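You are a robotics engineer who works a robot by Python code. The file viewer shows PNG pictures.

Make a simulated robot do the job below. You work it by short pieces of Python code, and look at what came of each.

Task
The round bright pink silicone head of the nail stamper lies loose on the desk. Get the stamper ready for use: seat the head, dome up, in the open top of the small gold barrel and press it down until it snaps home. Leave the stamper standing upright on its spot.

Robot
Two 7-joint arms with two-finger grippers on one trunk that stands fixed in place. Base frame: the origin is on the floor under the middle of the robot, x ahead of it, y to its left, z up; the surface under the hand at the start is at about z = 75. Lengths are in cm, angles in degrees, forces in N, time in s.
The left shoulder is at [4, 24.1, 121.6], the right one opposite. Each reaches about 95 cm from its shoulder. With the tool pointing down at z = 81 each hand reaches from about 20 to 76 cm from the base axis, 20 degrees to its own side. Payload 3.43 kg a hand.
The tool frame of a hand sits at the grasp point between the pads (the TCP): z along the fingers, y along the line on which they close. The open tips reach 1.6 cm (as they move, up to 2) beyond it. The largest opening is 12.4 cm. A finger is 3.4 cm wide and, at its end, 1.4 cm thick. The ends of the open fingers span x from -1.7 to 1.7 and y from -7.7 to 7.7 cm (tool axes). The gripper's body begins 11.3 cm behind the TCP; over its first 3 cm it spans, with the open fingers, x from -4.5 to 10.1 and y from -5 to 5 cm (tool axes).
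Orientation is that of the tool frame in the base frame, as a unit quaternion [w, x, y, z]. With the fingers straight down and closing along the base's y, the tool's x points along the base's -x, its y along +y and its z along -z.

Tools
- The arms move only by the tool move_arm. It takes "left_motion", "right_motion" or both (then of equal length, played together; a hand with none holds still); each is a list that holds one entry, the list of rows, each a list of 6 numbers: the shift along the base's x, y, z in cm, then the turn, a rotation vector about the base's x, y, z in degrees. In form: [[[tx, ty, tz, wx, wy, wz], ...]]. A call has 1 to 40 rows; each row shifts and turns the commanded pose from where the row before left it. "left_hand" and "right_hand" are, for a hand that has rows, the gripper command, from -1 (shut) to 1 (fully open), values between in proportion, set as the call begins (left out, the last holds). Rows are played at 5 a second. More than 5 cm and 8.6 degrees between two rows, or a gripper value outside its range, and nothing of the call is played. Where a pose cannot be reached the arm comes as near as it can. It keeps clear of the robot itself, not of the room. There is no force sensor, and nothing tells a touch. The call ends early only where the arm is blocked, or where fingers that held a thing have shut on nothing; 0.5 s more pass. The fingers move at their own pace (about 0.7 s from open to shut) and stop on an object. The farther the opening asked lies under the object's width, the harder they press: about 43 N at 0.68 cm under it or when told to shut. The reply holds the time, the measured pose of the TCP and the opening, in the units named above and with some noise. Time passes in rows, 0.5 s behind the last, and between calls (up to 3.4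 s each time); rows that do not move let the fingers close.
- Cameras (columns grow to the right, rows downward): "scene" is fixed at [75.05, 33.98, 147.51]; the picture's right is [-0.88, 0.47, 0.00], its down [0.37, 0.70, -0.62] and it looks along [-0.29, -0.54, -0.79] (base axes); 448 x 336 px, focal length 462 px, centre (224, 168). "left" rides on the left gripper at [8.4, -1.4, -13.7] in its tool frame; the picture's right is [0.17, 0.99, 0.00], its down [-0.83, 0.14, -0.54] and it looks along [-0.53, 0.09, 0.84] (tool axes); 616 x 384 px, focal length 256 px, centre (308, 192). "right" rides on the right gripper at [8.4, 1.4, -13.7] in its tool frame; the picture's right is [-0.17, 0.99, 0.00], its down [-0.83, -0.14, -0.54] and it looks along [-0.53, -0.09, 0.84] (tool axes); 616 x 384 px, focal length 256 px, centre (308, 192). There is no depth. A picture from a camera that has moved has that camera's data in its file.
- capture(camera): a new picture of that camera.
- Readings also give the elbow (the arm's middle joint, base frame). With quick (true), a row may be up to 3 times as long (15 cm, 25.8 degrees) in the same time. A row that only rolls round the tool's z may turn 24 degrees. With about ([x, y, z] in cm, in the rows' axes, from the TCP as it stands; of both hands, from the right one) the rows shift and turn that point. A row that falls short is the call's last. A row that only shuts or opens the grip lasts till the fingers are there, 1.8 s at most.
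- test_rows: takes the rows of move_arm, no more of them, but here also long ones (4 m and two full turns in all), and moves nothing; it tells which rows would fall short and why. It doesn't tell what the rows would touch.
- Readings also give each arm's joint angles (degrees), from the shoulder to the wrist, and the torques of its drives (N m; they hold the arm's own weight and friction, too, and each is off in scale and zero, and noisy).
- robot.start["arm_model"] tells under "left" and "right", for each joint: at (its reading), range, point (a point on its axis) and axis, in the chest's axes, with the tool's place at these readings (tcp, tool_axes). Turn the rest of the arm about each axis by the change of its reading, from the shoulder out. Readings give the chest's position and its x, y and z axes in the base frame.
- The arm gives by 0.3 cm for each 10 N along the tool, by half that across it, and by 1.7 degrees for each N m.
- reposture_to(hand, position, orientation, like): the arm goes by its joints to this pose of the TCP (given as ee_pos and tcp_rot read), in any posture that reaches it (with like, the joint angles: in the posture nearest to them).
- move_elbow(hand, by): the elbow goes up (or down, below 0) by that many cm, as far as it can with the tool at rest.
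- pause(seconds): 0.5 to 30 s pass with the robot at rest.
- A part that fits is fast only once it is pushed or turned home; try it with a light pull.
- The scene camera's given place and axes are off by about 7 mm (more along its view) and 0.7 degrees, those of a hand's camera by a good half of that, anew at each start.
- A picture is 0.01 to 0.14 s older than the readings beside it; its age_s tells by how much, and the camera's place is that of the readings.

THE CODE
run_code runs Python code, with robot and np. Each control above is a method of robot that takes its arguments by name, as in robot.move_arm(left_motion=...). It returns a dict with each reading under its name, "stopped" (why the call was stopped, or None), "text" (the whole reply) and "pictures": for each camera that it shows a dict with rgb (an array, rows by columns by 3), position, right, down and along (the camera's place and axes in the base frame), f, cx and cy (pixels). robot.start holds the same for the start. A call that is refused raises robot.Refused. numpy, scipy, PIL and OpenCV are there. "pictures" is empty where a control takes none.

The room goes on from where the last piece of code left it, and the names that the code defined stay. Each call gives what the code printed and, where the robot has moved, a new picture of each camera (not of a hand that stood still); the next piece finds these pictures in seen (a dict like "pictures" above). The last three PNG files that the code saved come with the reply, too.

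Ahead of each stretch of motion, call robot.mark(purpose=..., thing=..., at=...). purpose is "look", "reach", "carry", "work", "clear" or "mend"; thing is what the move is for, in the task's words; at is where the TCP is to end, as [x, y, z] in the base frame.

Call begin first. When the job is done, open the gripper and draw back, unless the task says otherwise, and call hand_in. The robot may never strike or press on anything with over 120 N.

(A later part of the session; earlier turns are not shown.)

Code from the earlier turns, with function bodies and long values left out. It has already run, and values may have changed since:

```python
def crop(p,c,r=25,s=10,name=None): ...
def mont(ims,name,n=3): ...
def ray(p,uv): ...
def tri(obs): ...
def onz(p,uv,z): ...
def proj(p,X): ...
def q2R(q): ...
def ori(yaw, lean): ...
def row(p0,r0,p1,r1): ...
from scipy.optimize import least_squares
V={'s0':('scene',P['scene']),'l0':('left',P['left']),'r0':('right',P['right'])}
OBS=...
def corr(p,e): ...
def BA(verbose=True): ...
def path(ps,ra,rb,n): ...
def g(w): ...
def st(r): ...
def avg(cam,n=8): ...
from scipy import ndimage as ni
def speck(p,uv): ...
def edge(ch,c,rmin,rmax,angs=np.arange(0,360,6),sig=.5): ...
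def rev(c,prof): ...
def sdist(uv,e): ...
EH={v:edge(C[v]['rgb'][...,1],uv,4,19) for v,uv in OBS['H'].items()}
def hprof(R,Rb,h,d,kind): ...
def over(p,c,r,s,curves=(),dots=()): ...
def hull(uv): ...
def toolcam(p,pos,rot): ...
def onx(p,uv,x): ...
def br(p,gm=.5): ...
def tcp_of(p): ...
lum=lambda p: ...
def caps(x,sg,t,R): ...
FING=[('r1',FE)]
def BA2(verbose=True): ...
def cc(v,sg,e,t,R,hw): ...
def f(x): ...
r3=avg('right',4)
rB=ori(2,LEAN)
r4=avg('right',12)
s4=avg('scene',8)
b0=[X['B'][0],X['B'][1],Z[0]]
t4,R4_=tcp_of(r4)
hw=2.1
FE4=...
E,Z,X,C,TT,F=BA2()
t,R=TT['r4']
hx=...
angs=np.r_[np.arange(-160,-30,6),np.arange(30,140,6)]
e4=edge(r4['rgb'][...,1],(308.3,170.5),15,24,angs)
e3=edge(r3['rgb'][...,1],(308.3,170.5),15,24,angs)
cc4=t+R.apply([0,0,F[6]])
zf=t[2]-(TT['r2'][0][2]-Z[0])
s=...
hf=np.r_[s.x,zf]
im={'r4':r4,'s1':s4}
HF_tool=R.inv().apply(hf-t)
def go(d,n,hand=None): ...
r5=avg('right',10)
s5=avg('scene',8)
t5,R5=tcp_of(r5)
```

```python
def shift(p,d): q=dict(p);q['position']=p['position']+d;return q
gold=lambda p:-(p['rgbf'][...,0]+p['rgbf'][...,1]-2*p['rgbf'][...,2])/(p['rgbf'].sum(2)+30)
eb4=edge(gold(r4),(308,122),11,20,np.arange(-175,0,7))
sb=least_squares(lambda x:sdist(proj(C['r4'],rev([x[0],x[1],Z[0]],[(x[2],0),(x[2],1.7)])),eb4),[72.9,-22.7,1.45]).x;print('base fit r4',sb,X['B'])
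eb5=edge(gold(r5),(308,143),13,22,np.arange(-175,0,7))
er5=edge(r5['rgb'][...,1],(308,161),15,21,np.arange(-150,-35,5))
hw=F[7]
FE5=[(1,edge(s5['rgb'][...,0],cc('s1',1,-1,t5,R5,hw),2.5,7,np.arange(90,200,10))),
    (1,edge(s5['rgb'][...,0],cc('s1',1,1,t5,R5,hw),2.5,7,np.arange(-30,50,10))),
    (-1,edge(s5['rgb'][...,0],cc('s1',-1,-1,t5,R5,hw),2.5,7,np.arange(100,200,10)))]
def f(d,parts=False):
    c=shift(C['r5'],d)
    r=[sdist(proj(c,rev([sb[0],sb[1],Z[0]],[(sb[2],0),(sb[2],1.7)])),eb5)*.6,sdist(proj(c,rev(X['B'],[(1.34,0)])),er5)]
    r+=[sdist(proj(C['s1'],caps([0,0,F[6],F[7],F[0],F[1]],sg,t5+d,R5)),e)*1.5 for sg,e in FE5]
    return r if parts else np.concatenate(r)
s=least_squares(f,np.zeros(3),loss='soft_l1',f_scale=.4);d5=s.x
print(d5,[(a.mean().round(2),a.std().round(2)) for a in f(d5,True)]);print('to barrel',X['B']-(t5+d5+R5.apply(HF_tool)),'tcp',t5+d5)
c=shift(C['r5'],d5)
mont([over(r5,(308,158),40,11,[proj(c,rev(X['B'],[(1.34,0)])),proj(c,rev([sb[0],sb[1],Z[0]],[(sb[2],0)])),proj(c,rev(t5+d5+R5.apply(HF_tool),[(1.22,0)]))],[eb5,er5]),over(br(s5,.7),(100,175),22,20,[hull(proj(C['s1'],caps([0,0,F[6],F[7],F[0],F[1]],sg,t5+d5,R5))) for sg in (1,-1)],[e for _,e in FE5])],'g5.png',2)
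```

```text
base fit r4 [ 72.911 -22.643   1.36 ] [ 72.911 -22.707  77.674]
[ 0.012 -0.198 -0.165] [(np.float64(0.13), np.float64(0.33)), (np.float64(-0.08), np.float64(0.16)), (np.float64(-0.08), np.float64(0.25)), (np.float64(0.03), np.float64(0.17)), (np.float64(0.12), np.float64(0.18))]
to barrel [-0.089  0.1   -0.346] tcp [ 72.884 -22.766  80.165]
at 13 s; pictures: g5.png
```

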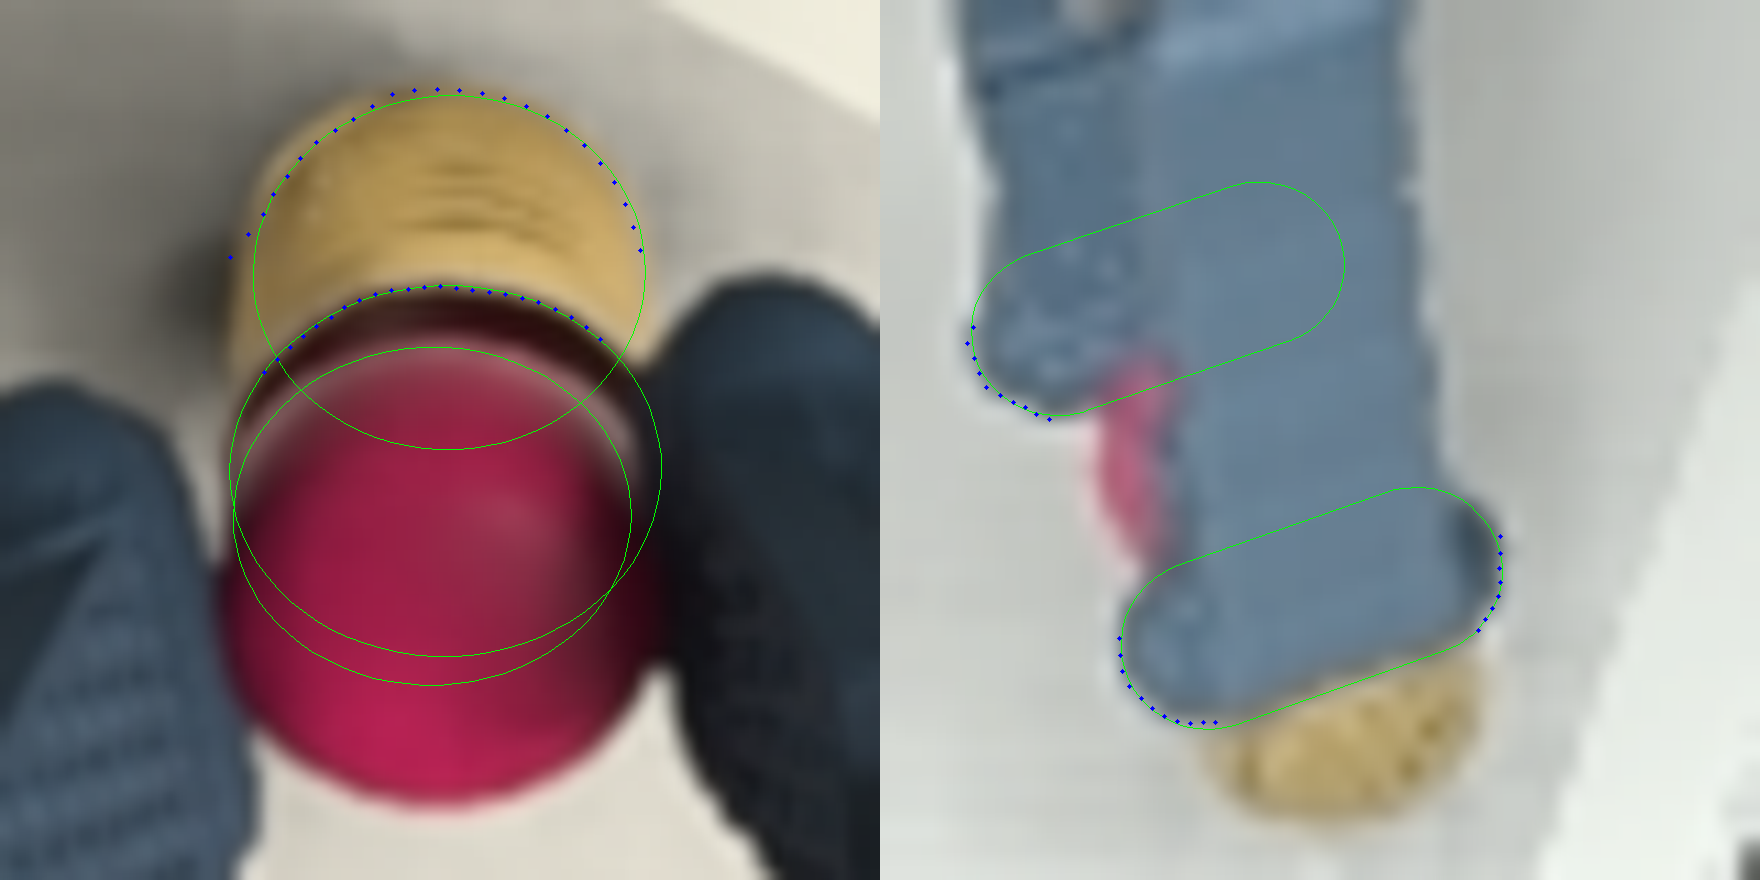

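```python
r=robot.move_arm(right_motion=[[[-0.07,0.06,-0.1,0,0,0],[-0.02,0.015,-0.15,0,0,0],[0,0,-0.2,0,0,0],[0,0,-0.2,0,0,0],[0,0,-0.1,0,0,0]]]);st(r)
def look(name,hw=None,zc=None):
    hw=hw or F[7];zc=zc or F[6]
    rr=avg('right',8);ss=avg('scene',8)
    t,R=tcp_of(rr);print('cam tcp',t)
    mont([crop(br(rr,.8),(308,163),40,11),crop(br(ss,.7),(100,178),22,20)],name,2)
    return rr,ss
r6,s6=look('g6.png')
```

```text
None 14.7 [72.65, -22.71, 79.59] [0.052, -0.019, 0.998, 0.0] 2.66 [66.0, 13.3, -57.1, 35.8, 82.4, -95.8, 44.0] [23.6, 0.51, 2.58, 2.22, 0.24, 0.12, 0.26] [37.89, -29.94, 108.39]
cam tcp [ 72.729 -22.597  79.706]
at 15 s; pictures: scene, right, g6.png
```

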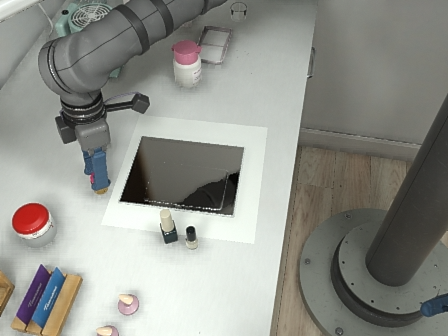

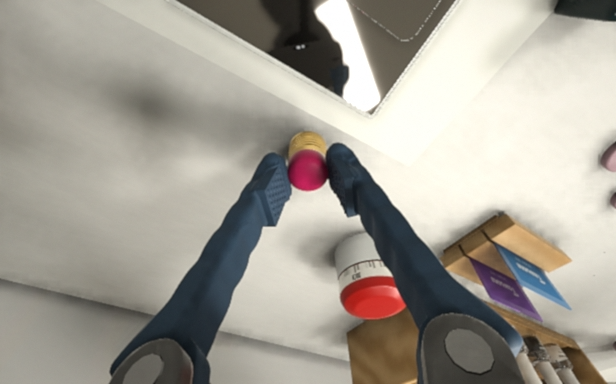

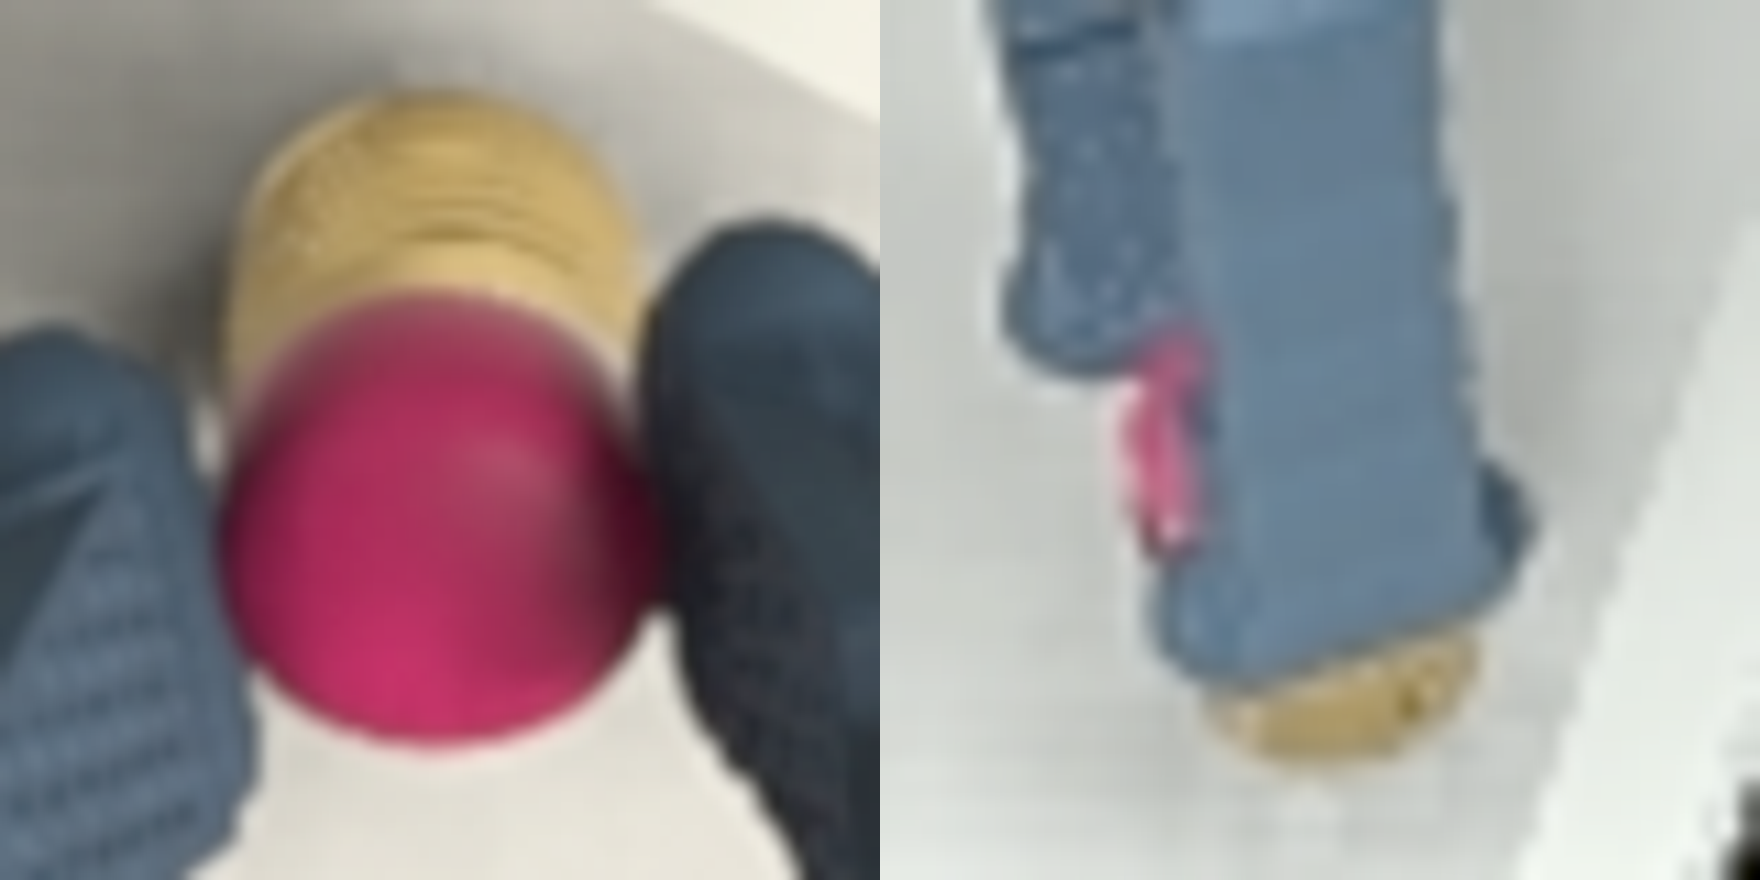

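```python
def fe_scene(ss,t,R,hw,zc):
    def c_(sg,e): return proj(C['s1'],t+R.apply([e*F[1],sg*hw,zc]))[0]
    return [(1,edge(ss['rgb'][...,0],c_(1,-1),2.5,6,np.arange(100,200,10))),(1,edge(ss['rgb'][...,0],c_(1,1),2.5,6,np.arange(-30,50,10))),(-1,edge(ss['rgb'][...,0],c_(-1,-1),2.5,6,np.arange(100,200,10)))]
# desk-plane photometric tracking against view r5
c5=shift(C['r5'],d5);tc5=t5+d5
gx,gy=np.meshgrid(np.arange(62,77,.08),np.arange(-30,-8,.08))
G=np.stack([gx.ravel(),gy.ravel(),0*gx.ravel()+Z[0]],1)
def segd(G,a,b):
    a=a[:2];b=b[:2];u=np.clip((G[:,:2]-a)@(b-a)/((b-a)@(b-a)),0,1);return np.linalg.norm(G[:,:2]-a-u[:,None]*(b-a),axis=1)
def line_pts(p,c,a,b,u0,u1,n=25,w=4):
    im=ni.gaussian_filter(p['rgbf'].mean(2),.8);out=[]
    for u in np.linspace(u0,u1,n):
        q=proj(c,[a+u*(b-a),a+(u+.01)*(b-a)]);tt=(q[1]-q[0]);tt/=np.linalg.norm(tt);nn=np.array([-tt[1],tt[0]])
        rs=np.arange(-w,w,.05);v=0
        for k in range(-3,4):
            pp=q[0]+k*tt+rs[:,None]*nn;v=v+ni.map_coordinates(im,[pp[:,1]-.5,pp[:,0]-.5],order=1)
        out.append(q[0]+rs[np.abs(ni.gaussian_filter1d(v,10,order=1)).argmax()]*nn)
    return np.array(out)
def paper(p,c):
    o=[]
    for a,b_,u0,u1 in ((X['c1'],X['c4'],.02,.5),(X['c1'],X['c2'],.02,.28)):
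        e=line_pts(p,c,a,b_,u0,u1);W=np.array([onz(c,q,Z[0]) for q in e]);d=(b_-a)[:2];n=np.array([-d[1],d[0]])/np.linalg.norm(d)
        o.append((e,a,n,np.median((W-a)[:,:2]@n)))
    return o
ref=paper(r5,c5)
def locate(rr,ss,hw=None,zc=None):
    hw=hw or F[7];zc=zc or F[6]
    t,R=tcp_of(rr);c0=corr(rr,E[2]);pp=paper(rr,c0);fe=fe_scene(ss,t,R,hw,zc)
    def f(d):
        c=shift(c0,d)
        r=[((np.array([onz(c,q,Z[0]) for q in e])-a)[:,:2]@n-rf[3])*12 for (e,a,n,_),rf in zip(pp,ref)]
        r+=[sdist(proj(C['s1'],caps([0,0,zc,hw,F[0],F[1]],sg,t+d,R)),e)*1.5 for sg,e in fe]
        return np.concatenate(r)
    d=least_squares(f,np.zeros(3),loss='soft_l1',f_scale=.3).x
    return t+d,R,shift(c0,d)
print(locate(r4,s4)[0],locate(r5,s5)[0])
t6,R6,c6=locate(r6,s6);print(t6,'rim-foot',X['B']-(t6+R6.apply(HF_tool)))
def base(rr,c):
    e=edge(gold(rr),proj(c,[sb[0],sb[1],Z[0]])[0],13,23,np.arange(-160,-15,6))
    return least_squares(lambda x:sdist(proj(c,rev([x[0],x[1],Z[0]],[(sb[2],0),(sb[2],1.7)])),e),sb[:2],loss='soft_l1',f_scale=.3).x
print('base',base(r5,c5),base(r6,c6))
e6=edge(r6['rgb'][...,1],(308.3,170.5),15,24,angs);print('head edge shift',(e6-e4)[angs>0].mean(0),(e6-e4)[angs<0].mean(0))
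mont([over(r6,(308,163),36,12,[proj(c6,rev(X['B'],[(1.34,0)])),proj(c6,rev([sb[0],sb[1],Z[0]],[(sb[2],0)]))]),crop(r5,(308,163),36,12)],'a.png',2)
mont([crop(q,(97,183),16,20) for q in (s4,s5,s6)],'b.png')
```

```text
[ 72.965 -22.832  83.696] [ 72.886 -22.768  80.168]
[ 72.715 -22.723  79.669] rim-foot [0.079 0.057 0.151]
base [ 72.892 -22.658] [ 72.914 -22.665]
head edge shift [-0.009 -0.162] [0.105 0.297]
at 15 s; pictures: a.png, b.png
```

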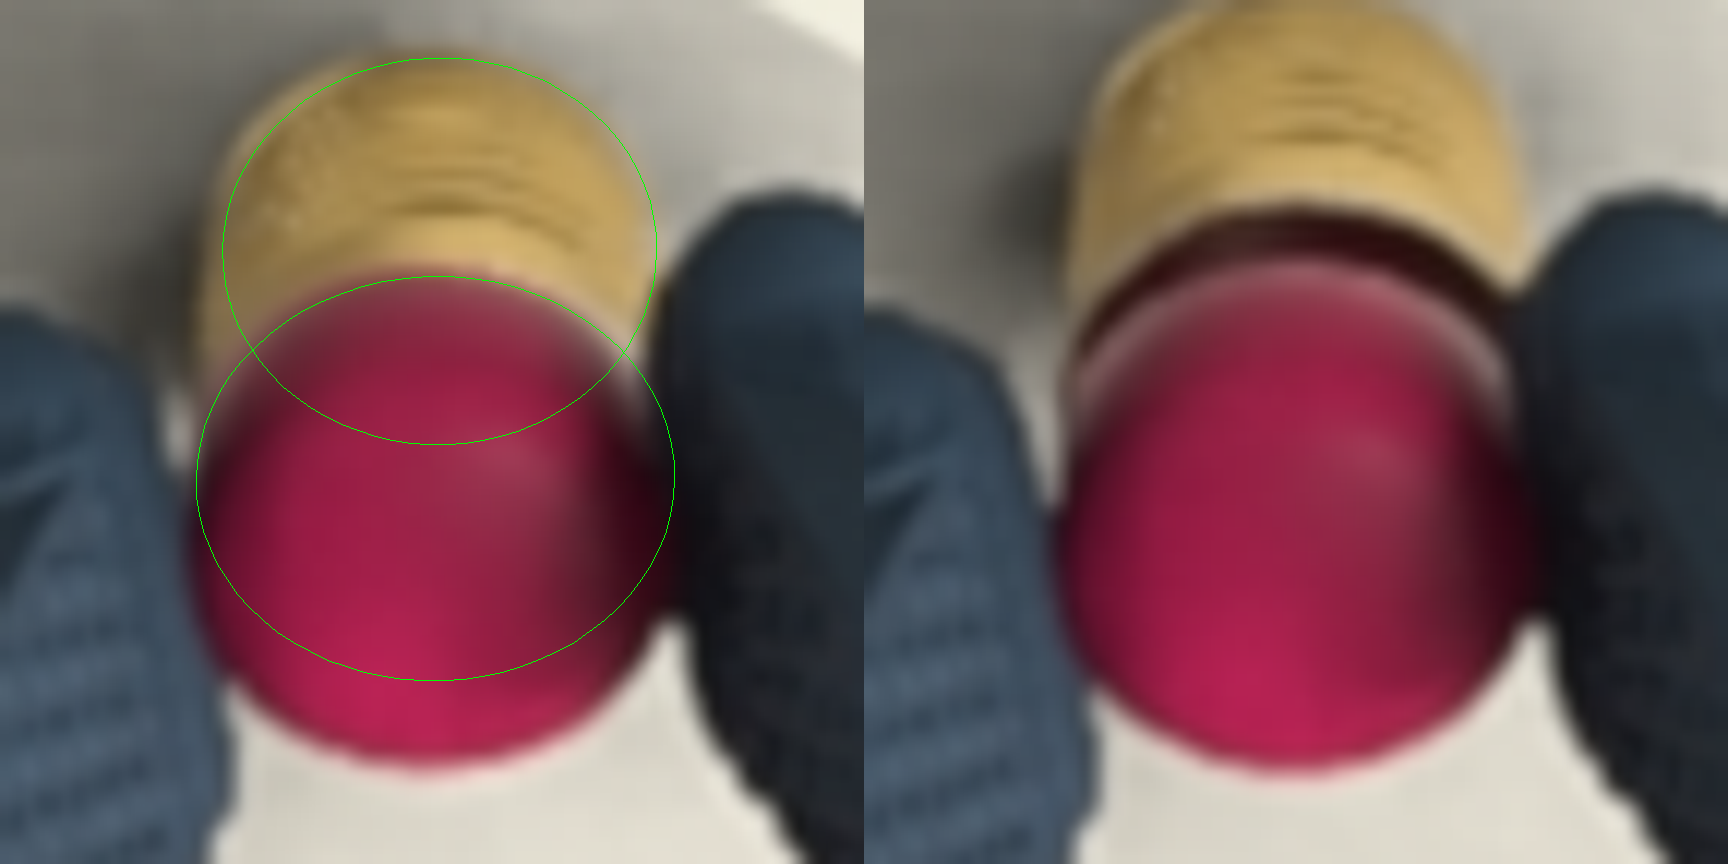

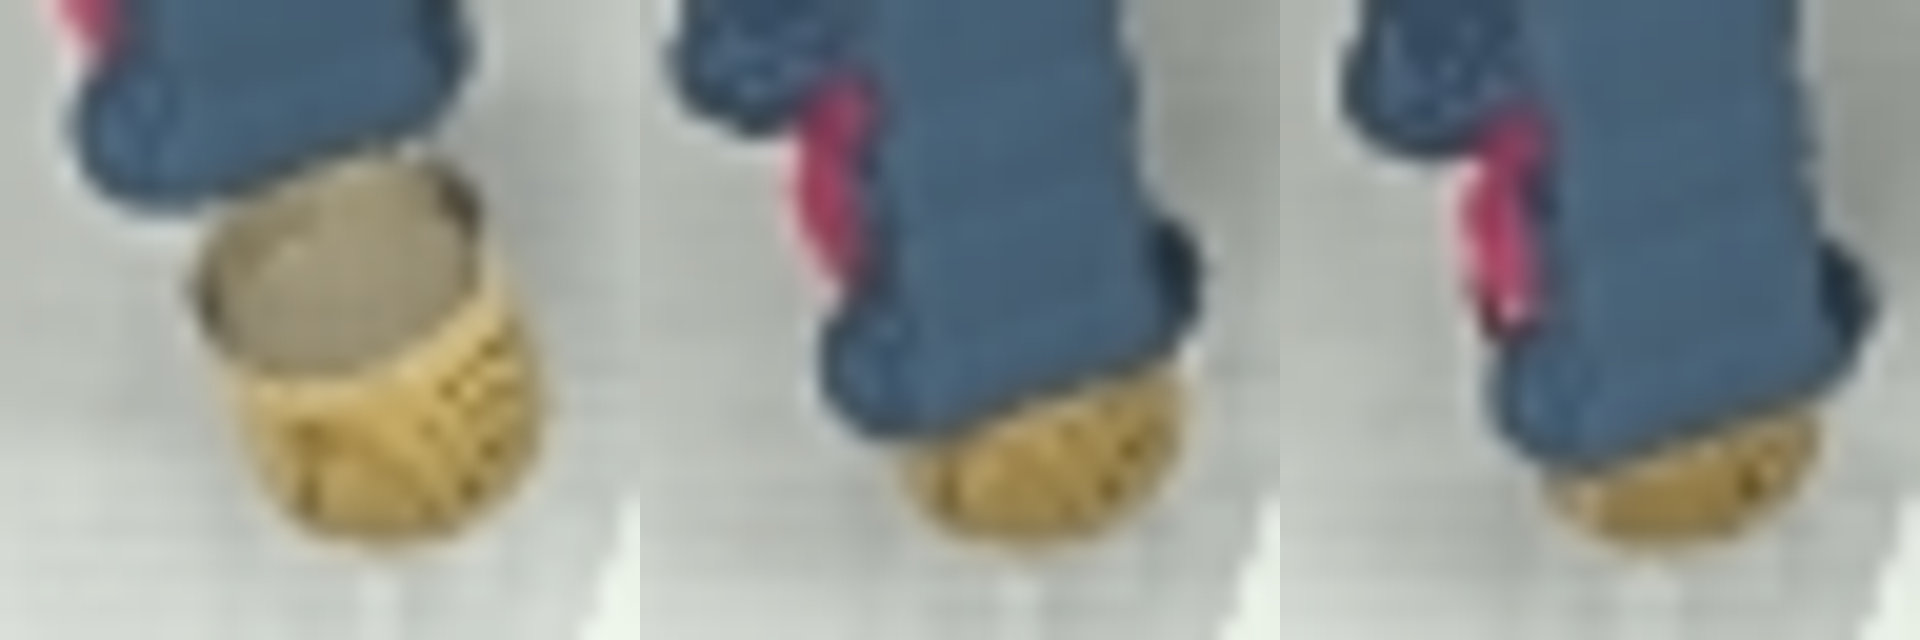

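```python
r=robot.move_arm(right_motion=[[[0.01,0,0.2,0,0,0],[0.09,0.04,0.13,0,0,0]]]);st(r)
r7,s7=look('g7.png')
t7,R7,c7=locate(r7,s7);print(t7,'rim-foot',X['B']-(t7+R7.apply(HF_tool)),'base',base(r7,c7))
```

```text
None 15.5 [72.67, -22.72, 79.8] [0.052, -0.019, 0.998, 0.0] 2.66 [66.2, 13.2, -57.0, 35.5, 82.4, -95.8, 43.9] [27.15, -0.14, 3.96, 2.99, 0.07, 0.08, 0.18] [37.82, -29.78, 108.51]
cam tcp [ 72.718 -22.681  79.87 ]
[ 72.77  -22.754  79.685] rim-foot [0.022 0.082 0.135] base [ 72.928 -22.704]
at 15 s; pictures: scene, g7.png
```

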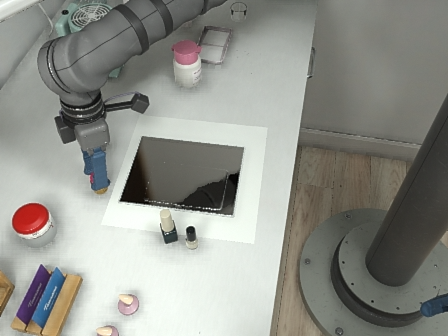

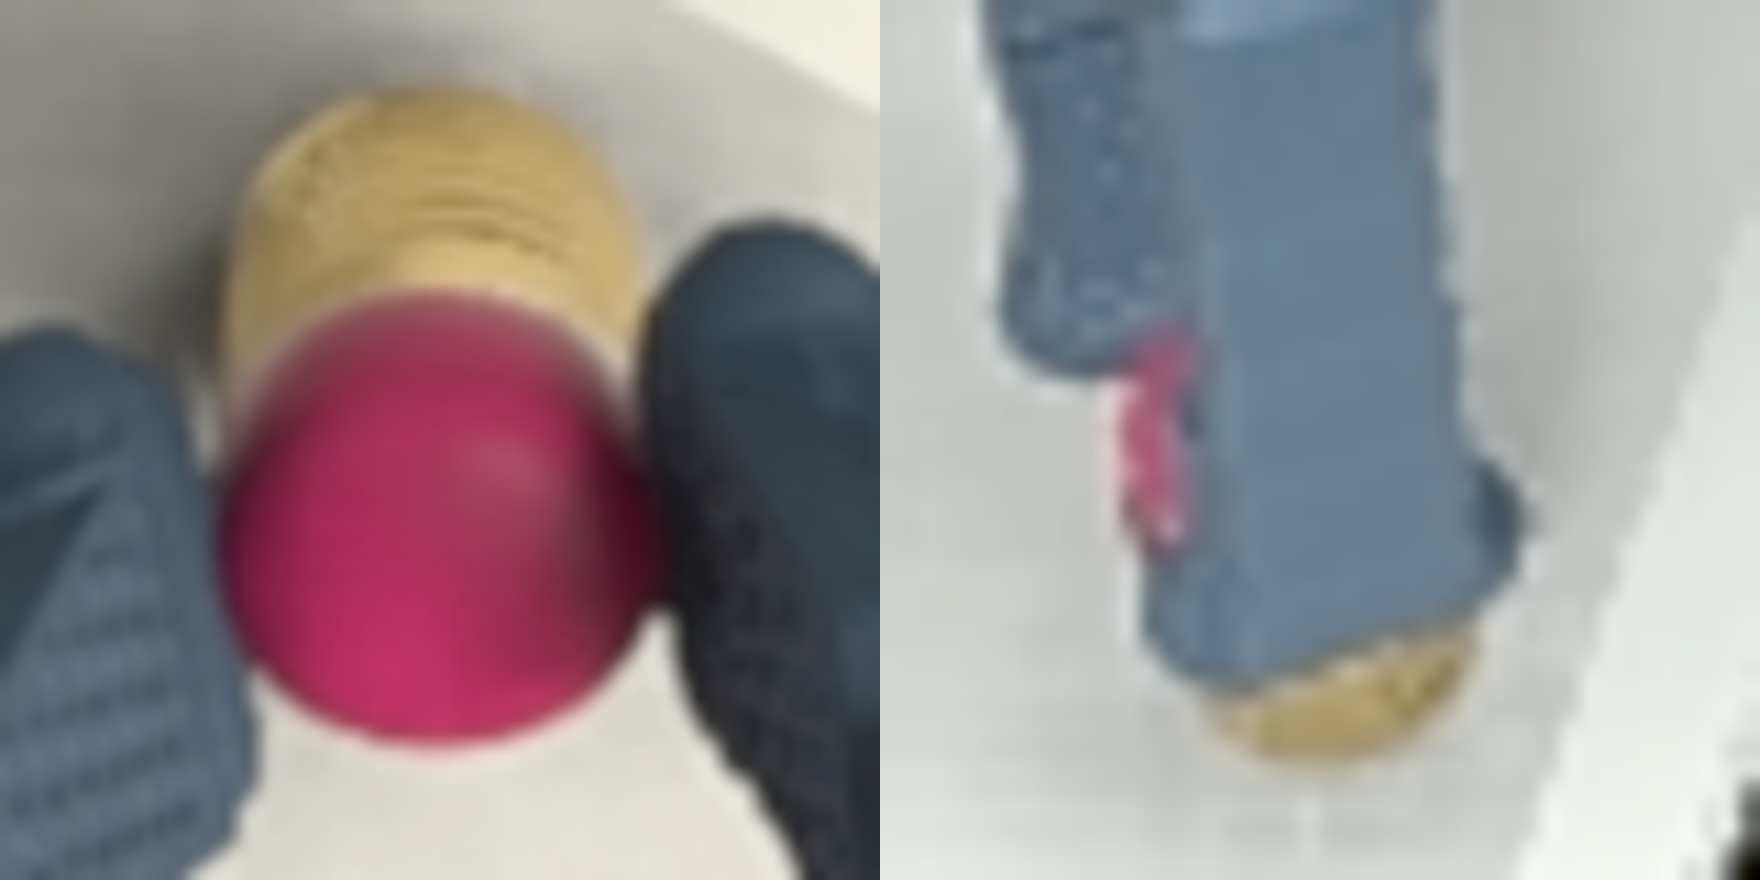

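```python
for nm,q in (('r4',r4),('r5',r5),('r6',r6),('r7',r7)):
    print(nm)
    for ch in range(3): print(np.round(q['rgbf'][136:156,306:312,ch].mean(1)).astype(int).tolist())
print(list(range(136,156)))
mont([crop(q,(308,153),24,18) for q in (r5,r6,r7,r3)],'a.png',2)
mont([over(q,(94,179),9,34,[proj(C['s1'],rev(X['B'],[(1.34,0)])),proj(C['s1'],rev(t_+R5.apply(HF_tool),[(1.31,1.0)]))]) for q,t_ in ((s5,tc5),(s6,t6),(s7,t7))],'b.png')
```

```text
r4
[200, 198, 196, 192, 186, 180, 173, 168, 165, 154, 120, 107, 110, 107, 110, 120, 131, 138, 142, 144]
[182, 180, 178, 175, 169, 163, 157, 153, 150, 138, 105, 89, 86, 73, 61, 56, 52, 48, 43, 38]
[154, 152, 150, 147, 142, 136, 130, 127, 125, 114, 82, 69, 71, 66, 64, 66, 68, 69, 68, 66]
r5
[181, 173, 157, 190, 202, 204, 200, 164, 97, 52, 52, 57, 92, 137, 147, 143, 141, 140, 142, 143]
[151, 143, 128, 159, 171, 173, 174, 142, 76, 28, 23, 23, 49, 82, 80, 66, 56, 48, 43, 39]
[92, 83, 67, 96, 106, 112, 124, 110, 61, 23, 23, 25, 53, 89, 91, 81, 74, 70, 68, 67]
r6
[185, 183, 178, 175, 179, 164, 175, 160, 147, 187, 201, 203, 199, 169, 144, 139, 138, 137, 138, 138]
[154, 151, 146, 143, 148, 134, 146, 131, 118, 157, 169, 170, 161, 120, 83, 66, 56, 48, 44, 39]
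[89, 86, 82, 79, 85, 73, 86, 73, 59, 94, 104, 107, 112, 96, 81, 77, 73, 69, 67, 65]
r7
[165, 173, 167, 176, 166, 154, 174, 157, 166, 192, 199, 203, 202, 170, 142, 137, 136, 135, 136, 136]
[135, 143, 138, 147, 137, 125, 145, 129, 137, 161, 167, 171, 166, 123, 82, 65, 55, 47, 43, 39]
[75, 81, 77, 87, 77, 66, 87, 72, 79, 100, 103, 110, 121, 101, 80, 76, 72, 68, 66, 65]
[136, 137, 138, 139, 140, 141, 142, 143, 144, 145, 146, 147, 148, 149, 150, 151, 152, 153, 154, 155]
at 15 s; pictures: a.png, b.png
```

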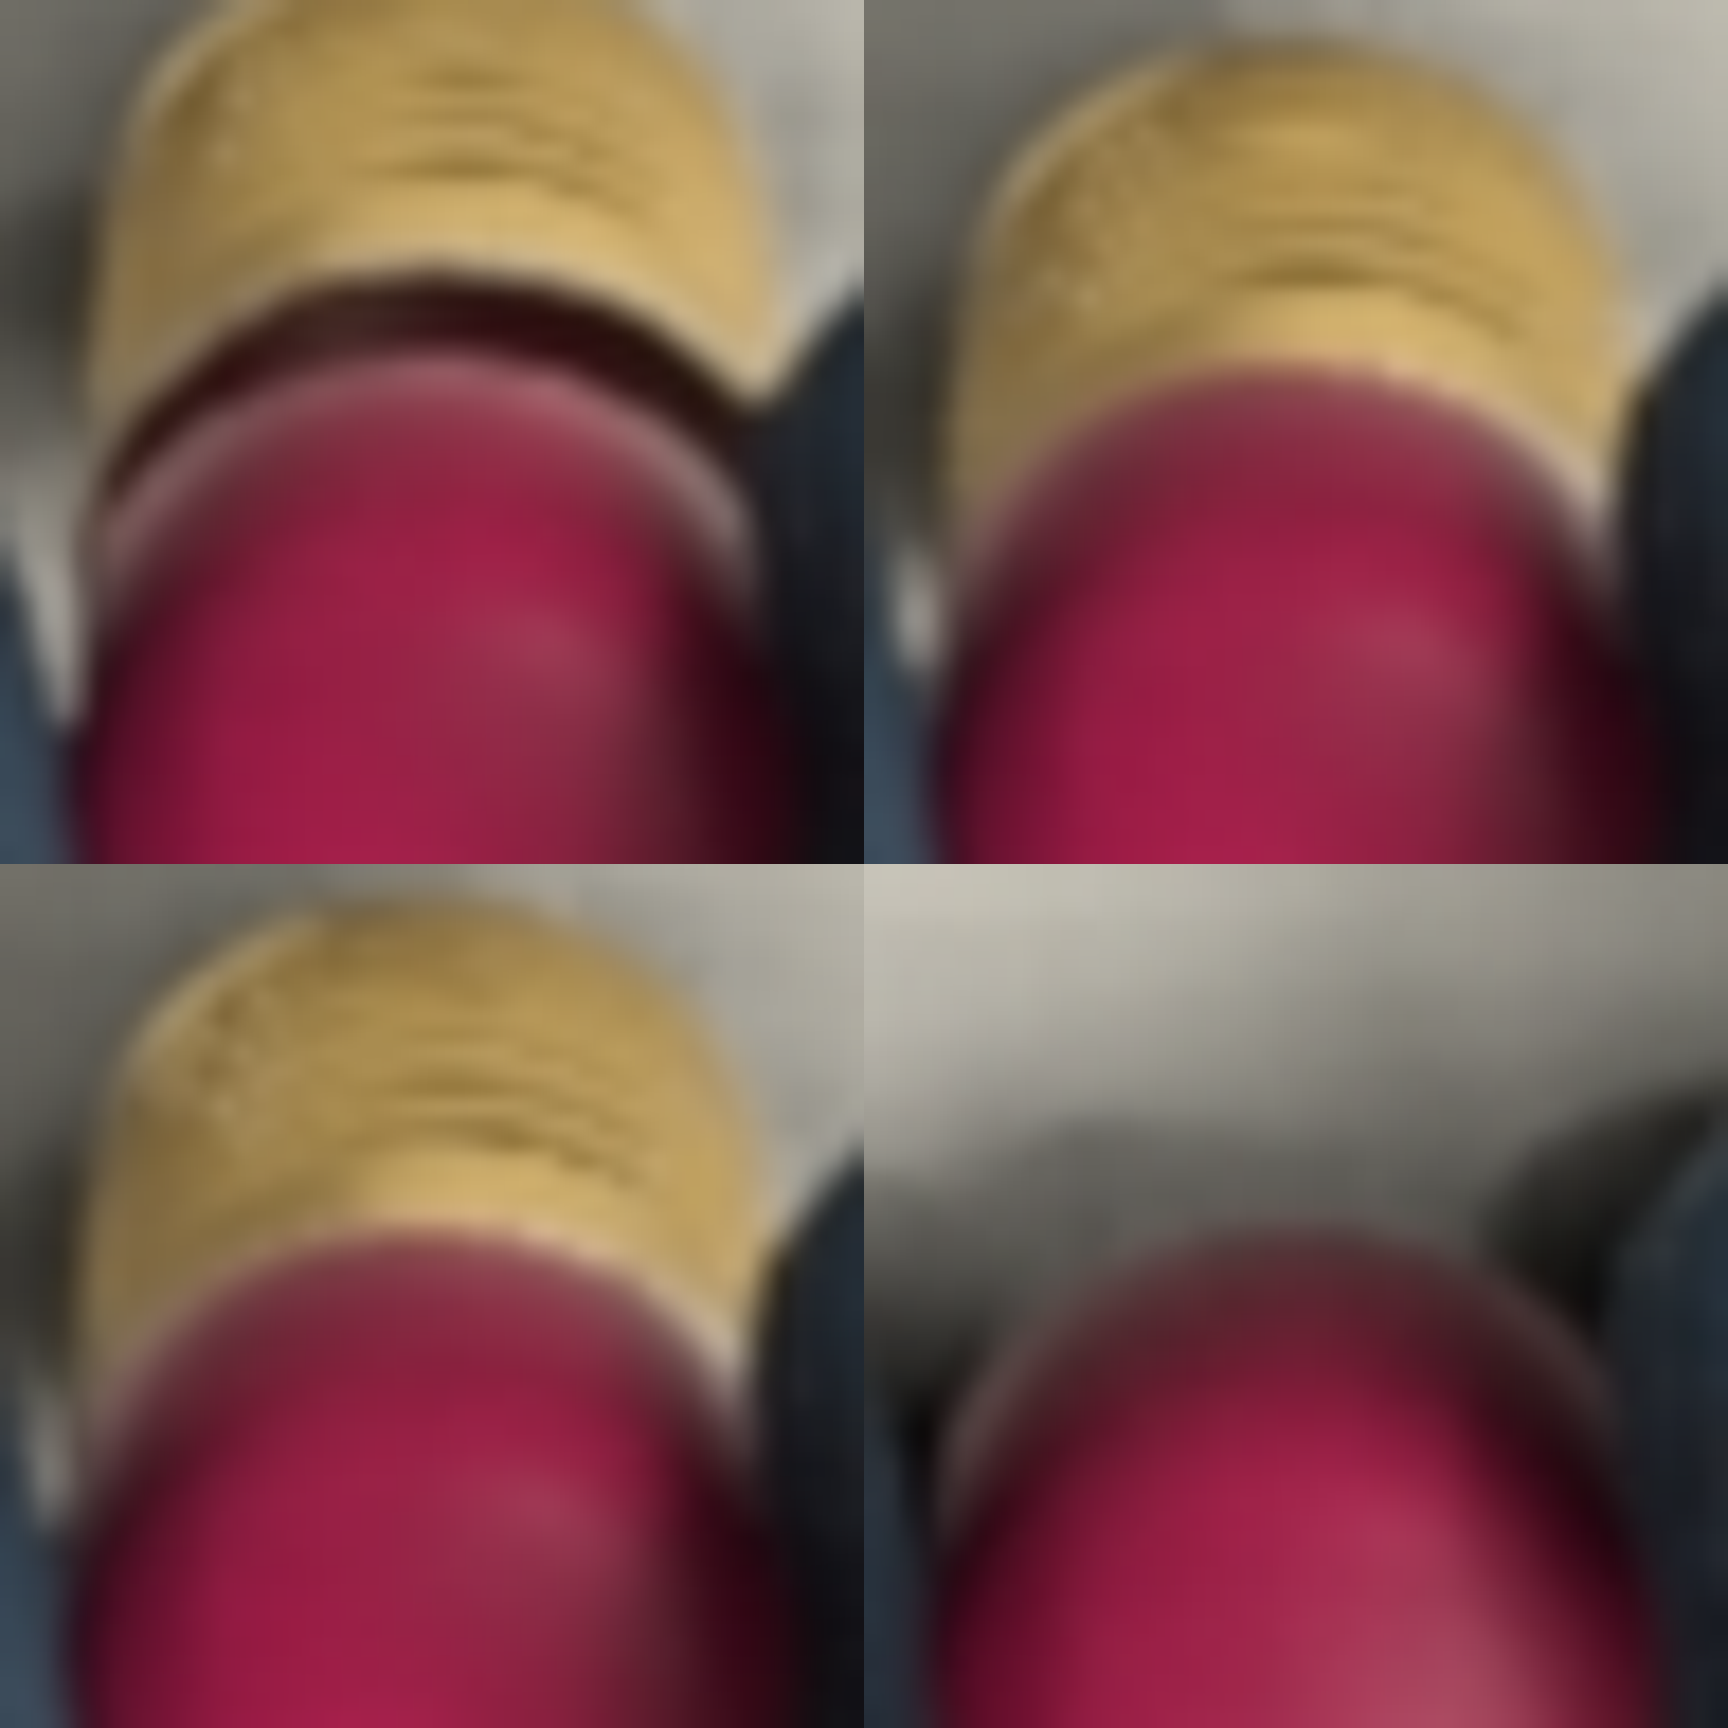

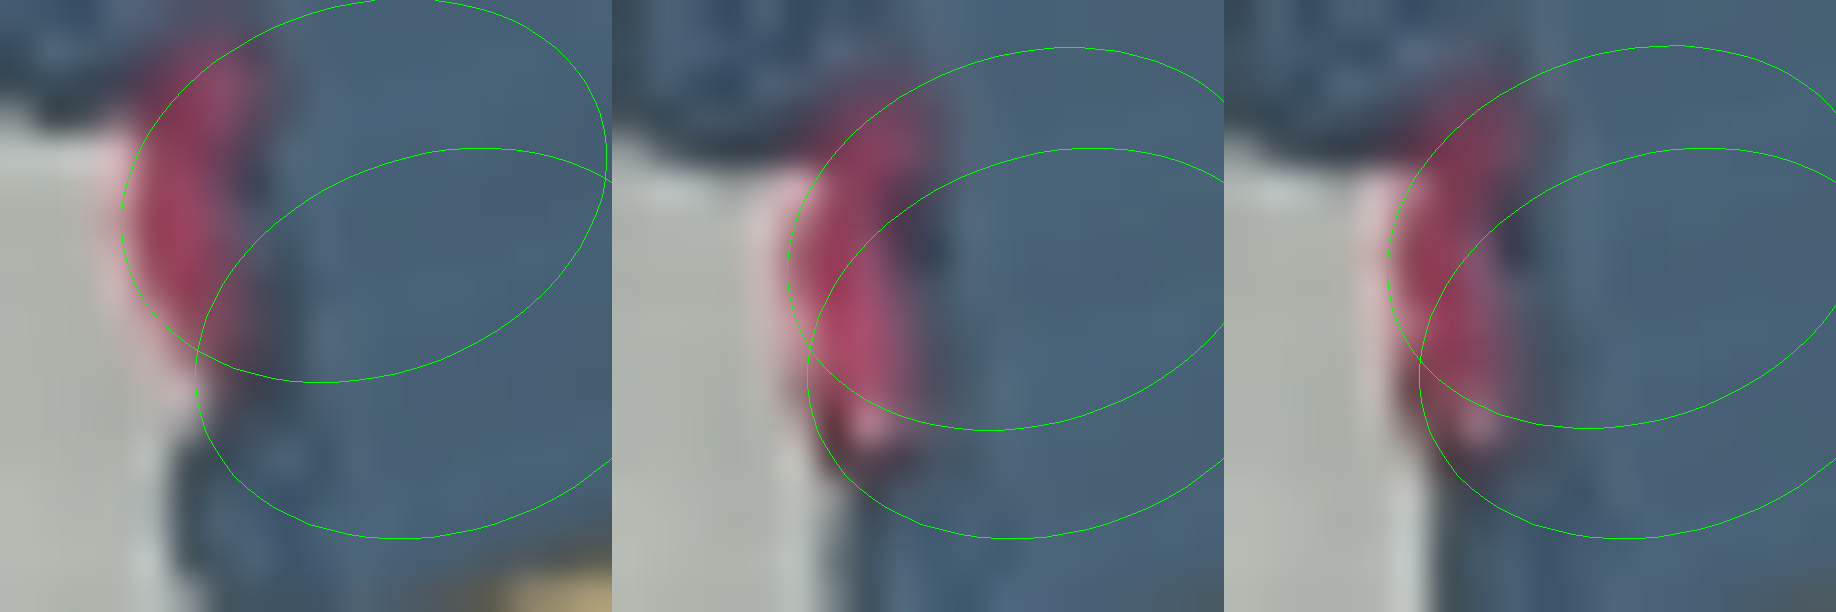

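```python
r=robot.move_arm(right_motion=[[[0.075,0.04,0.02,0,0,0]]]);st(r)
r8,s8=look('g8.png')
t8,R8,c8=locate(r8,s8);print(t8,'rim-foot',X['B']-(t8+R8.apply(HF_tool)),'base',base(r8,c8))
for ch in range(3): print(np.round(r8['rgbf'][136:156,306:312,ch].mean(1)).astype(int).tolist())
mont([crop(q,(308,153),24,18) for q in (r7,r8)],'a8.png',2)
```

```text
None 15.9 [72.71, -22.67, 79.8] [0.052, -0.019, 0.998, 0.0] 2.66 [66.2, 13.0, -57.0, 35.3, 82.3, -95.8, 43.8] [27.78, -0.31, 3.85, 3.6, 0.24, 0.22, 0.18] [37.71, -29.71, 108.79]
cam tcp [ 72.949 -22.598  79.856]
[ 72.812 -22.709  79.698] rim-foot [-0.018  0.043  0.122] base [ 72.975 -22.671]
[165, 174, 170, 178, 167, 164, 180, 164, 181, 198, 200, 205, 205, 171, 142, 138, 137, 135, 136, 137]
[133, 143, 140, 148, 137, 133, 150, 134, 151, 166, 168, 173, 170, 126, 82, 65, 56, 47, 43, 39]
[72, 80, 78, 86, 76, 72, 89, 74, 91, 103, 103, 114, 127, 105, 81, 77, 73, 68, 66, 65]
at 16 s; pictures: scene, g8.png, a8.png
```

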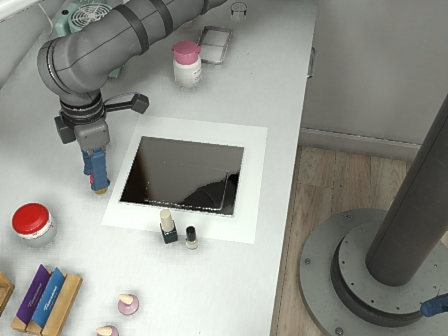

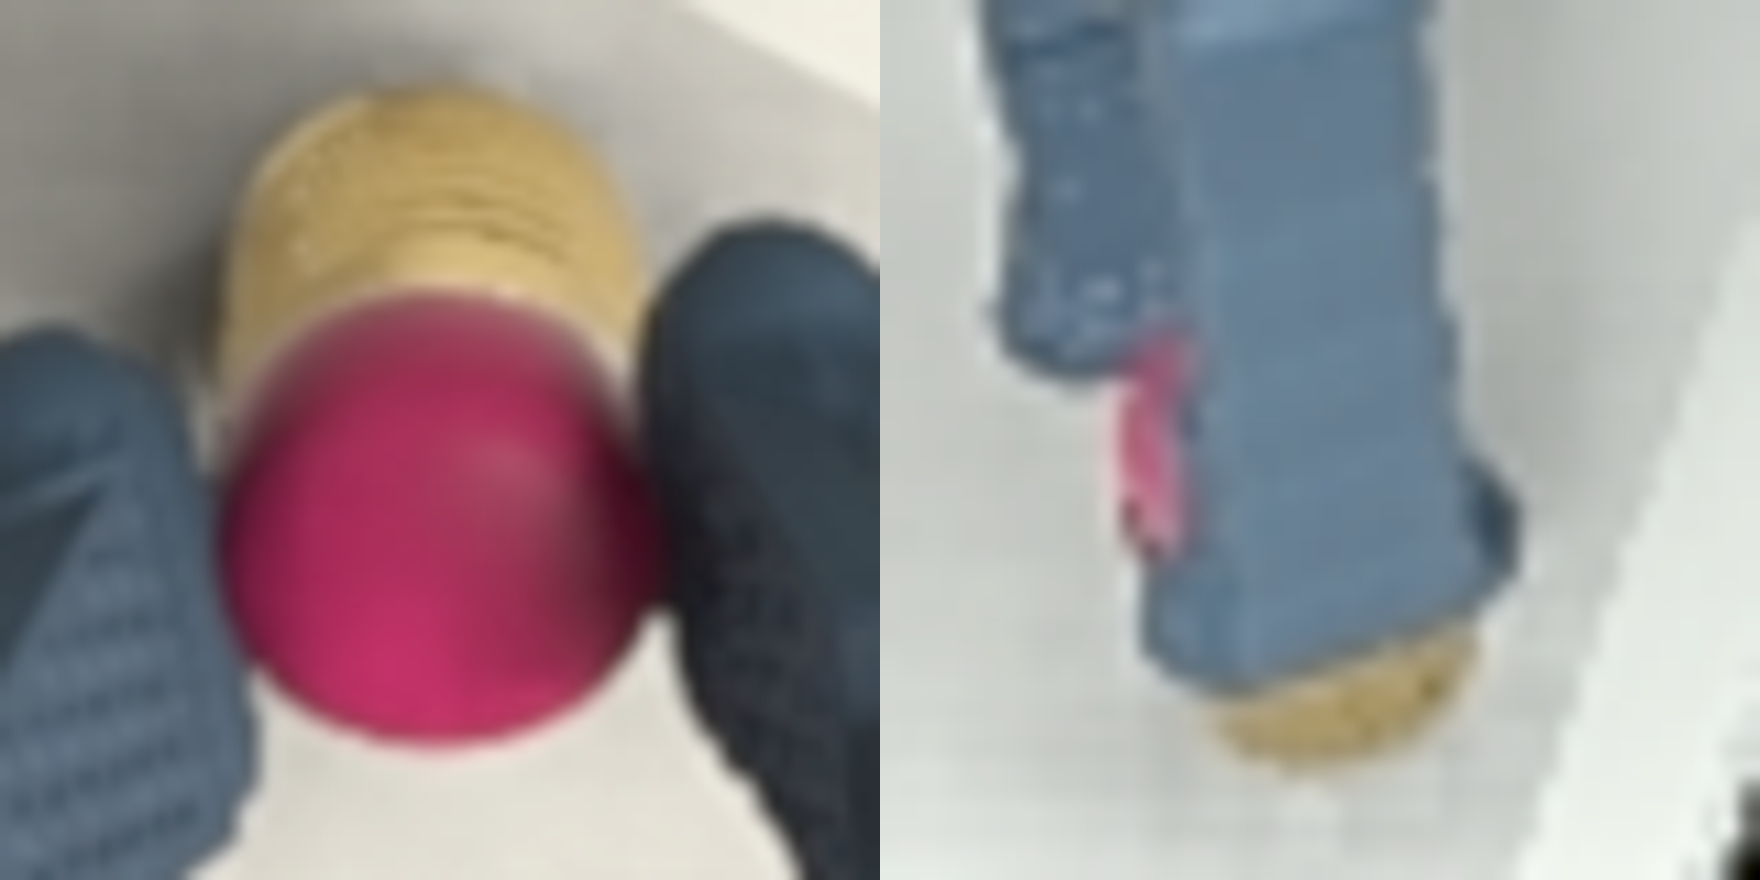

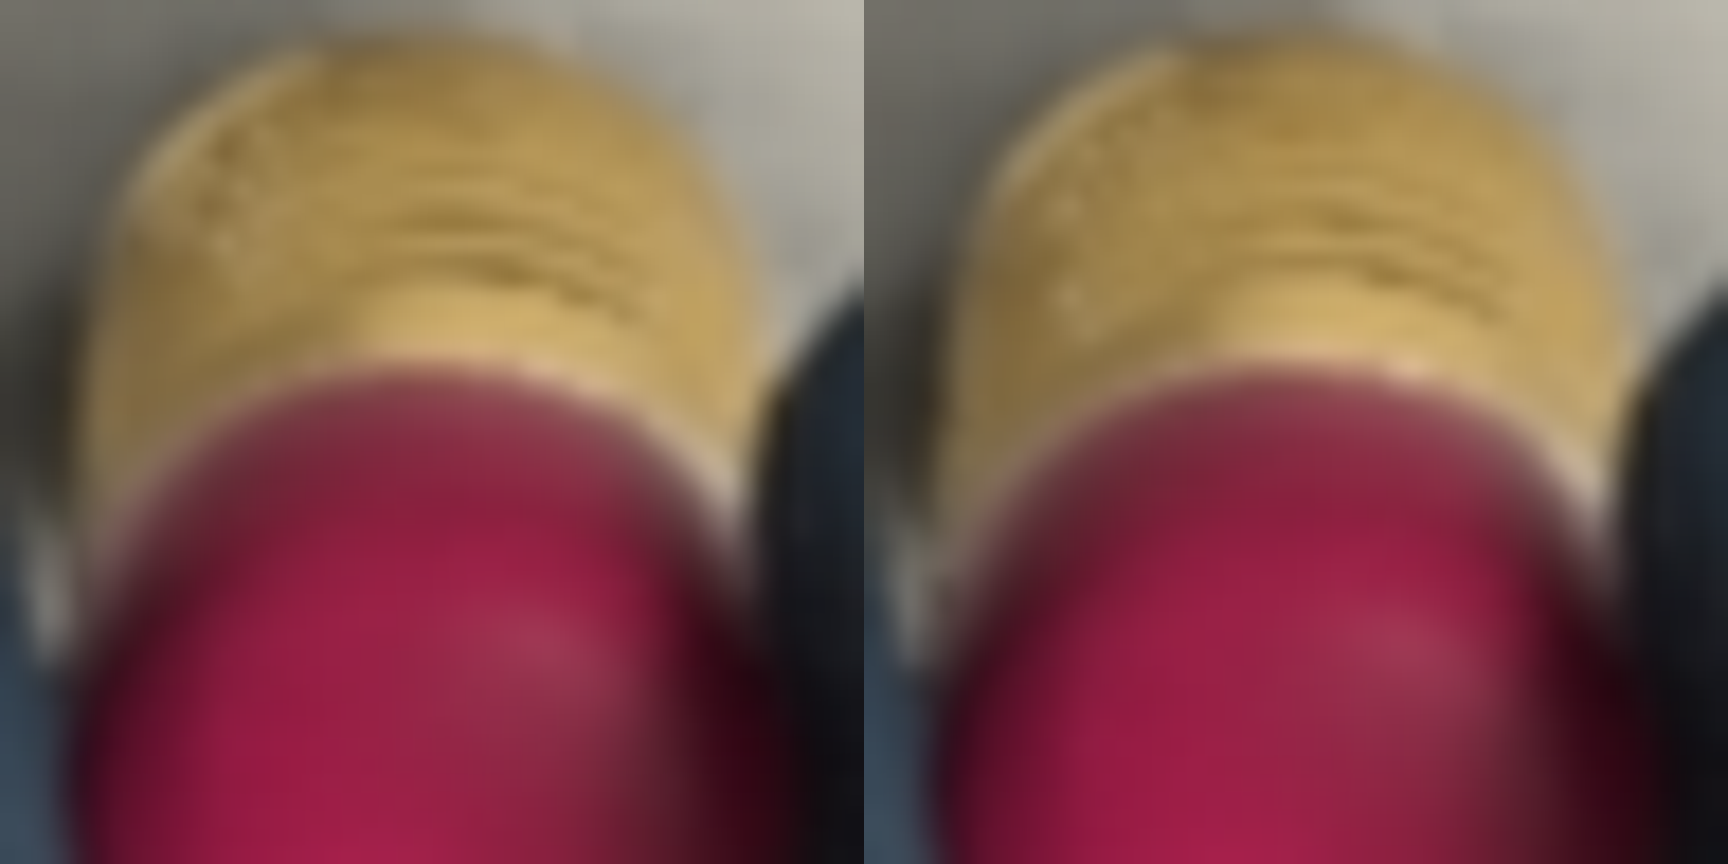

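```python
robot.mark(purpose='work',thing='press the pink head into the gold barrel',at=[72.8,-22.7,79.1])
r=robot.move_arm(right_motion=[[[0.02,0,-0.15,0,0,0],[0.02,0,-0.2,0,0,0],[0.01,0,-0.15,0,0,0]]]);st(r)
r9,s9=look('g9.png')
t9,R9,c9=locate(r9,s9);print(t9,'rim-foot',X['B']-(t9+R9.apply(HF_tool)),'base',base(r9,c9))
for ch in range(3): print(np.round(r9['rgbf'][136:160,306:312,ch].mean(1)).astype(int).tolist())
```

```text
None 16.8 [73.08, -22.53, 79.34] [0.053, -0.019, 0.998, 0.0] 2.61 [66.4, 12.3, -57.1, 33.7, 81.8, -94.7, 42.7] [24.7, -1.32, 3.21, 2.61, 0.43, 0.17, 0.21] [38.1, -29.26, 108.51]
cam tcp [ 72.967 -22.489  79.331]
[ 72.96  -22.577  79.339] rim-foot [-0.167 -0.091  0.481] base [ 72.889 -22.554]
[182, 179, 179, 184, 169, 180, 170, 156, 192, 206, 203, 208, 211, 169, 118, 103, 110, 117, 124, 131, 136, 141, 148, 154]
[151, 148, 148, 154, 138, 150, 140, 126, 161, 174, 172, 181, 187, 141, 78, 48, 42, 39, 37, 36, 34, 33, 33, 34]
[88, 85, 86, 91, 76, 89, 80, 64, 97, 107, 108, 127, 148, 120, 72, 54, 55, 56, 59, 61, 62, 63, 66, 69]
at 17 s; pictures: scene, right, g9.png
```

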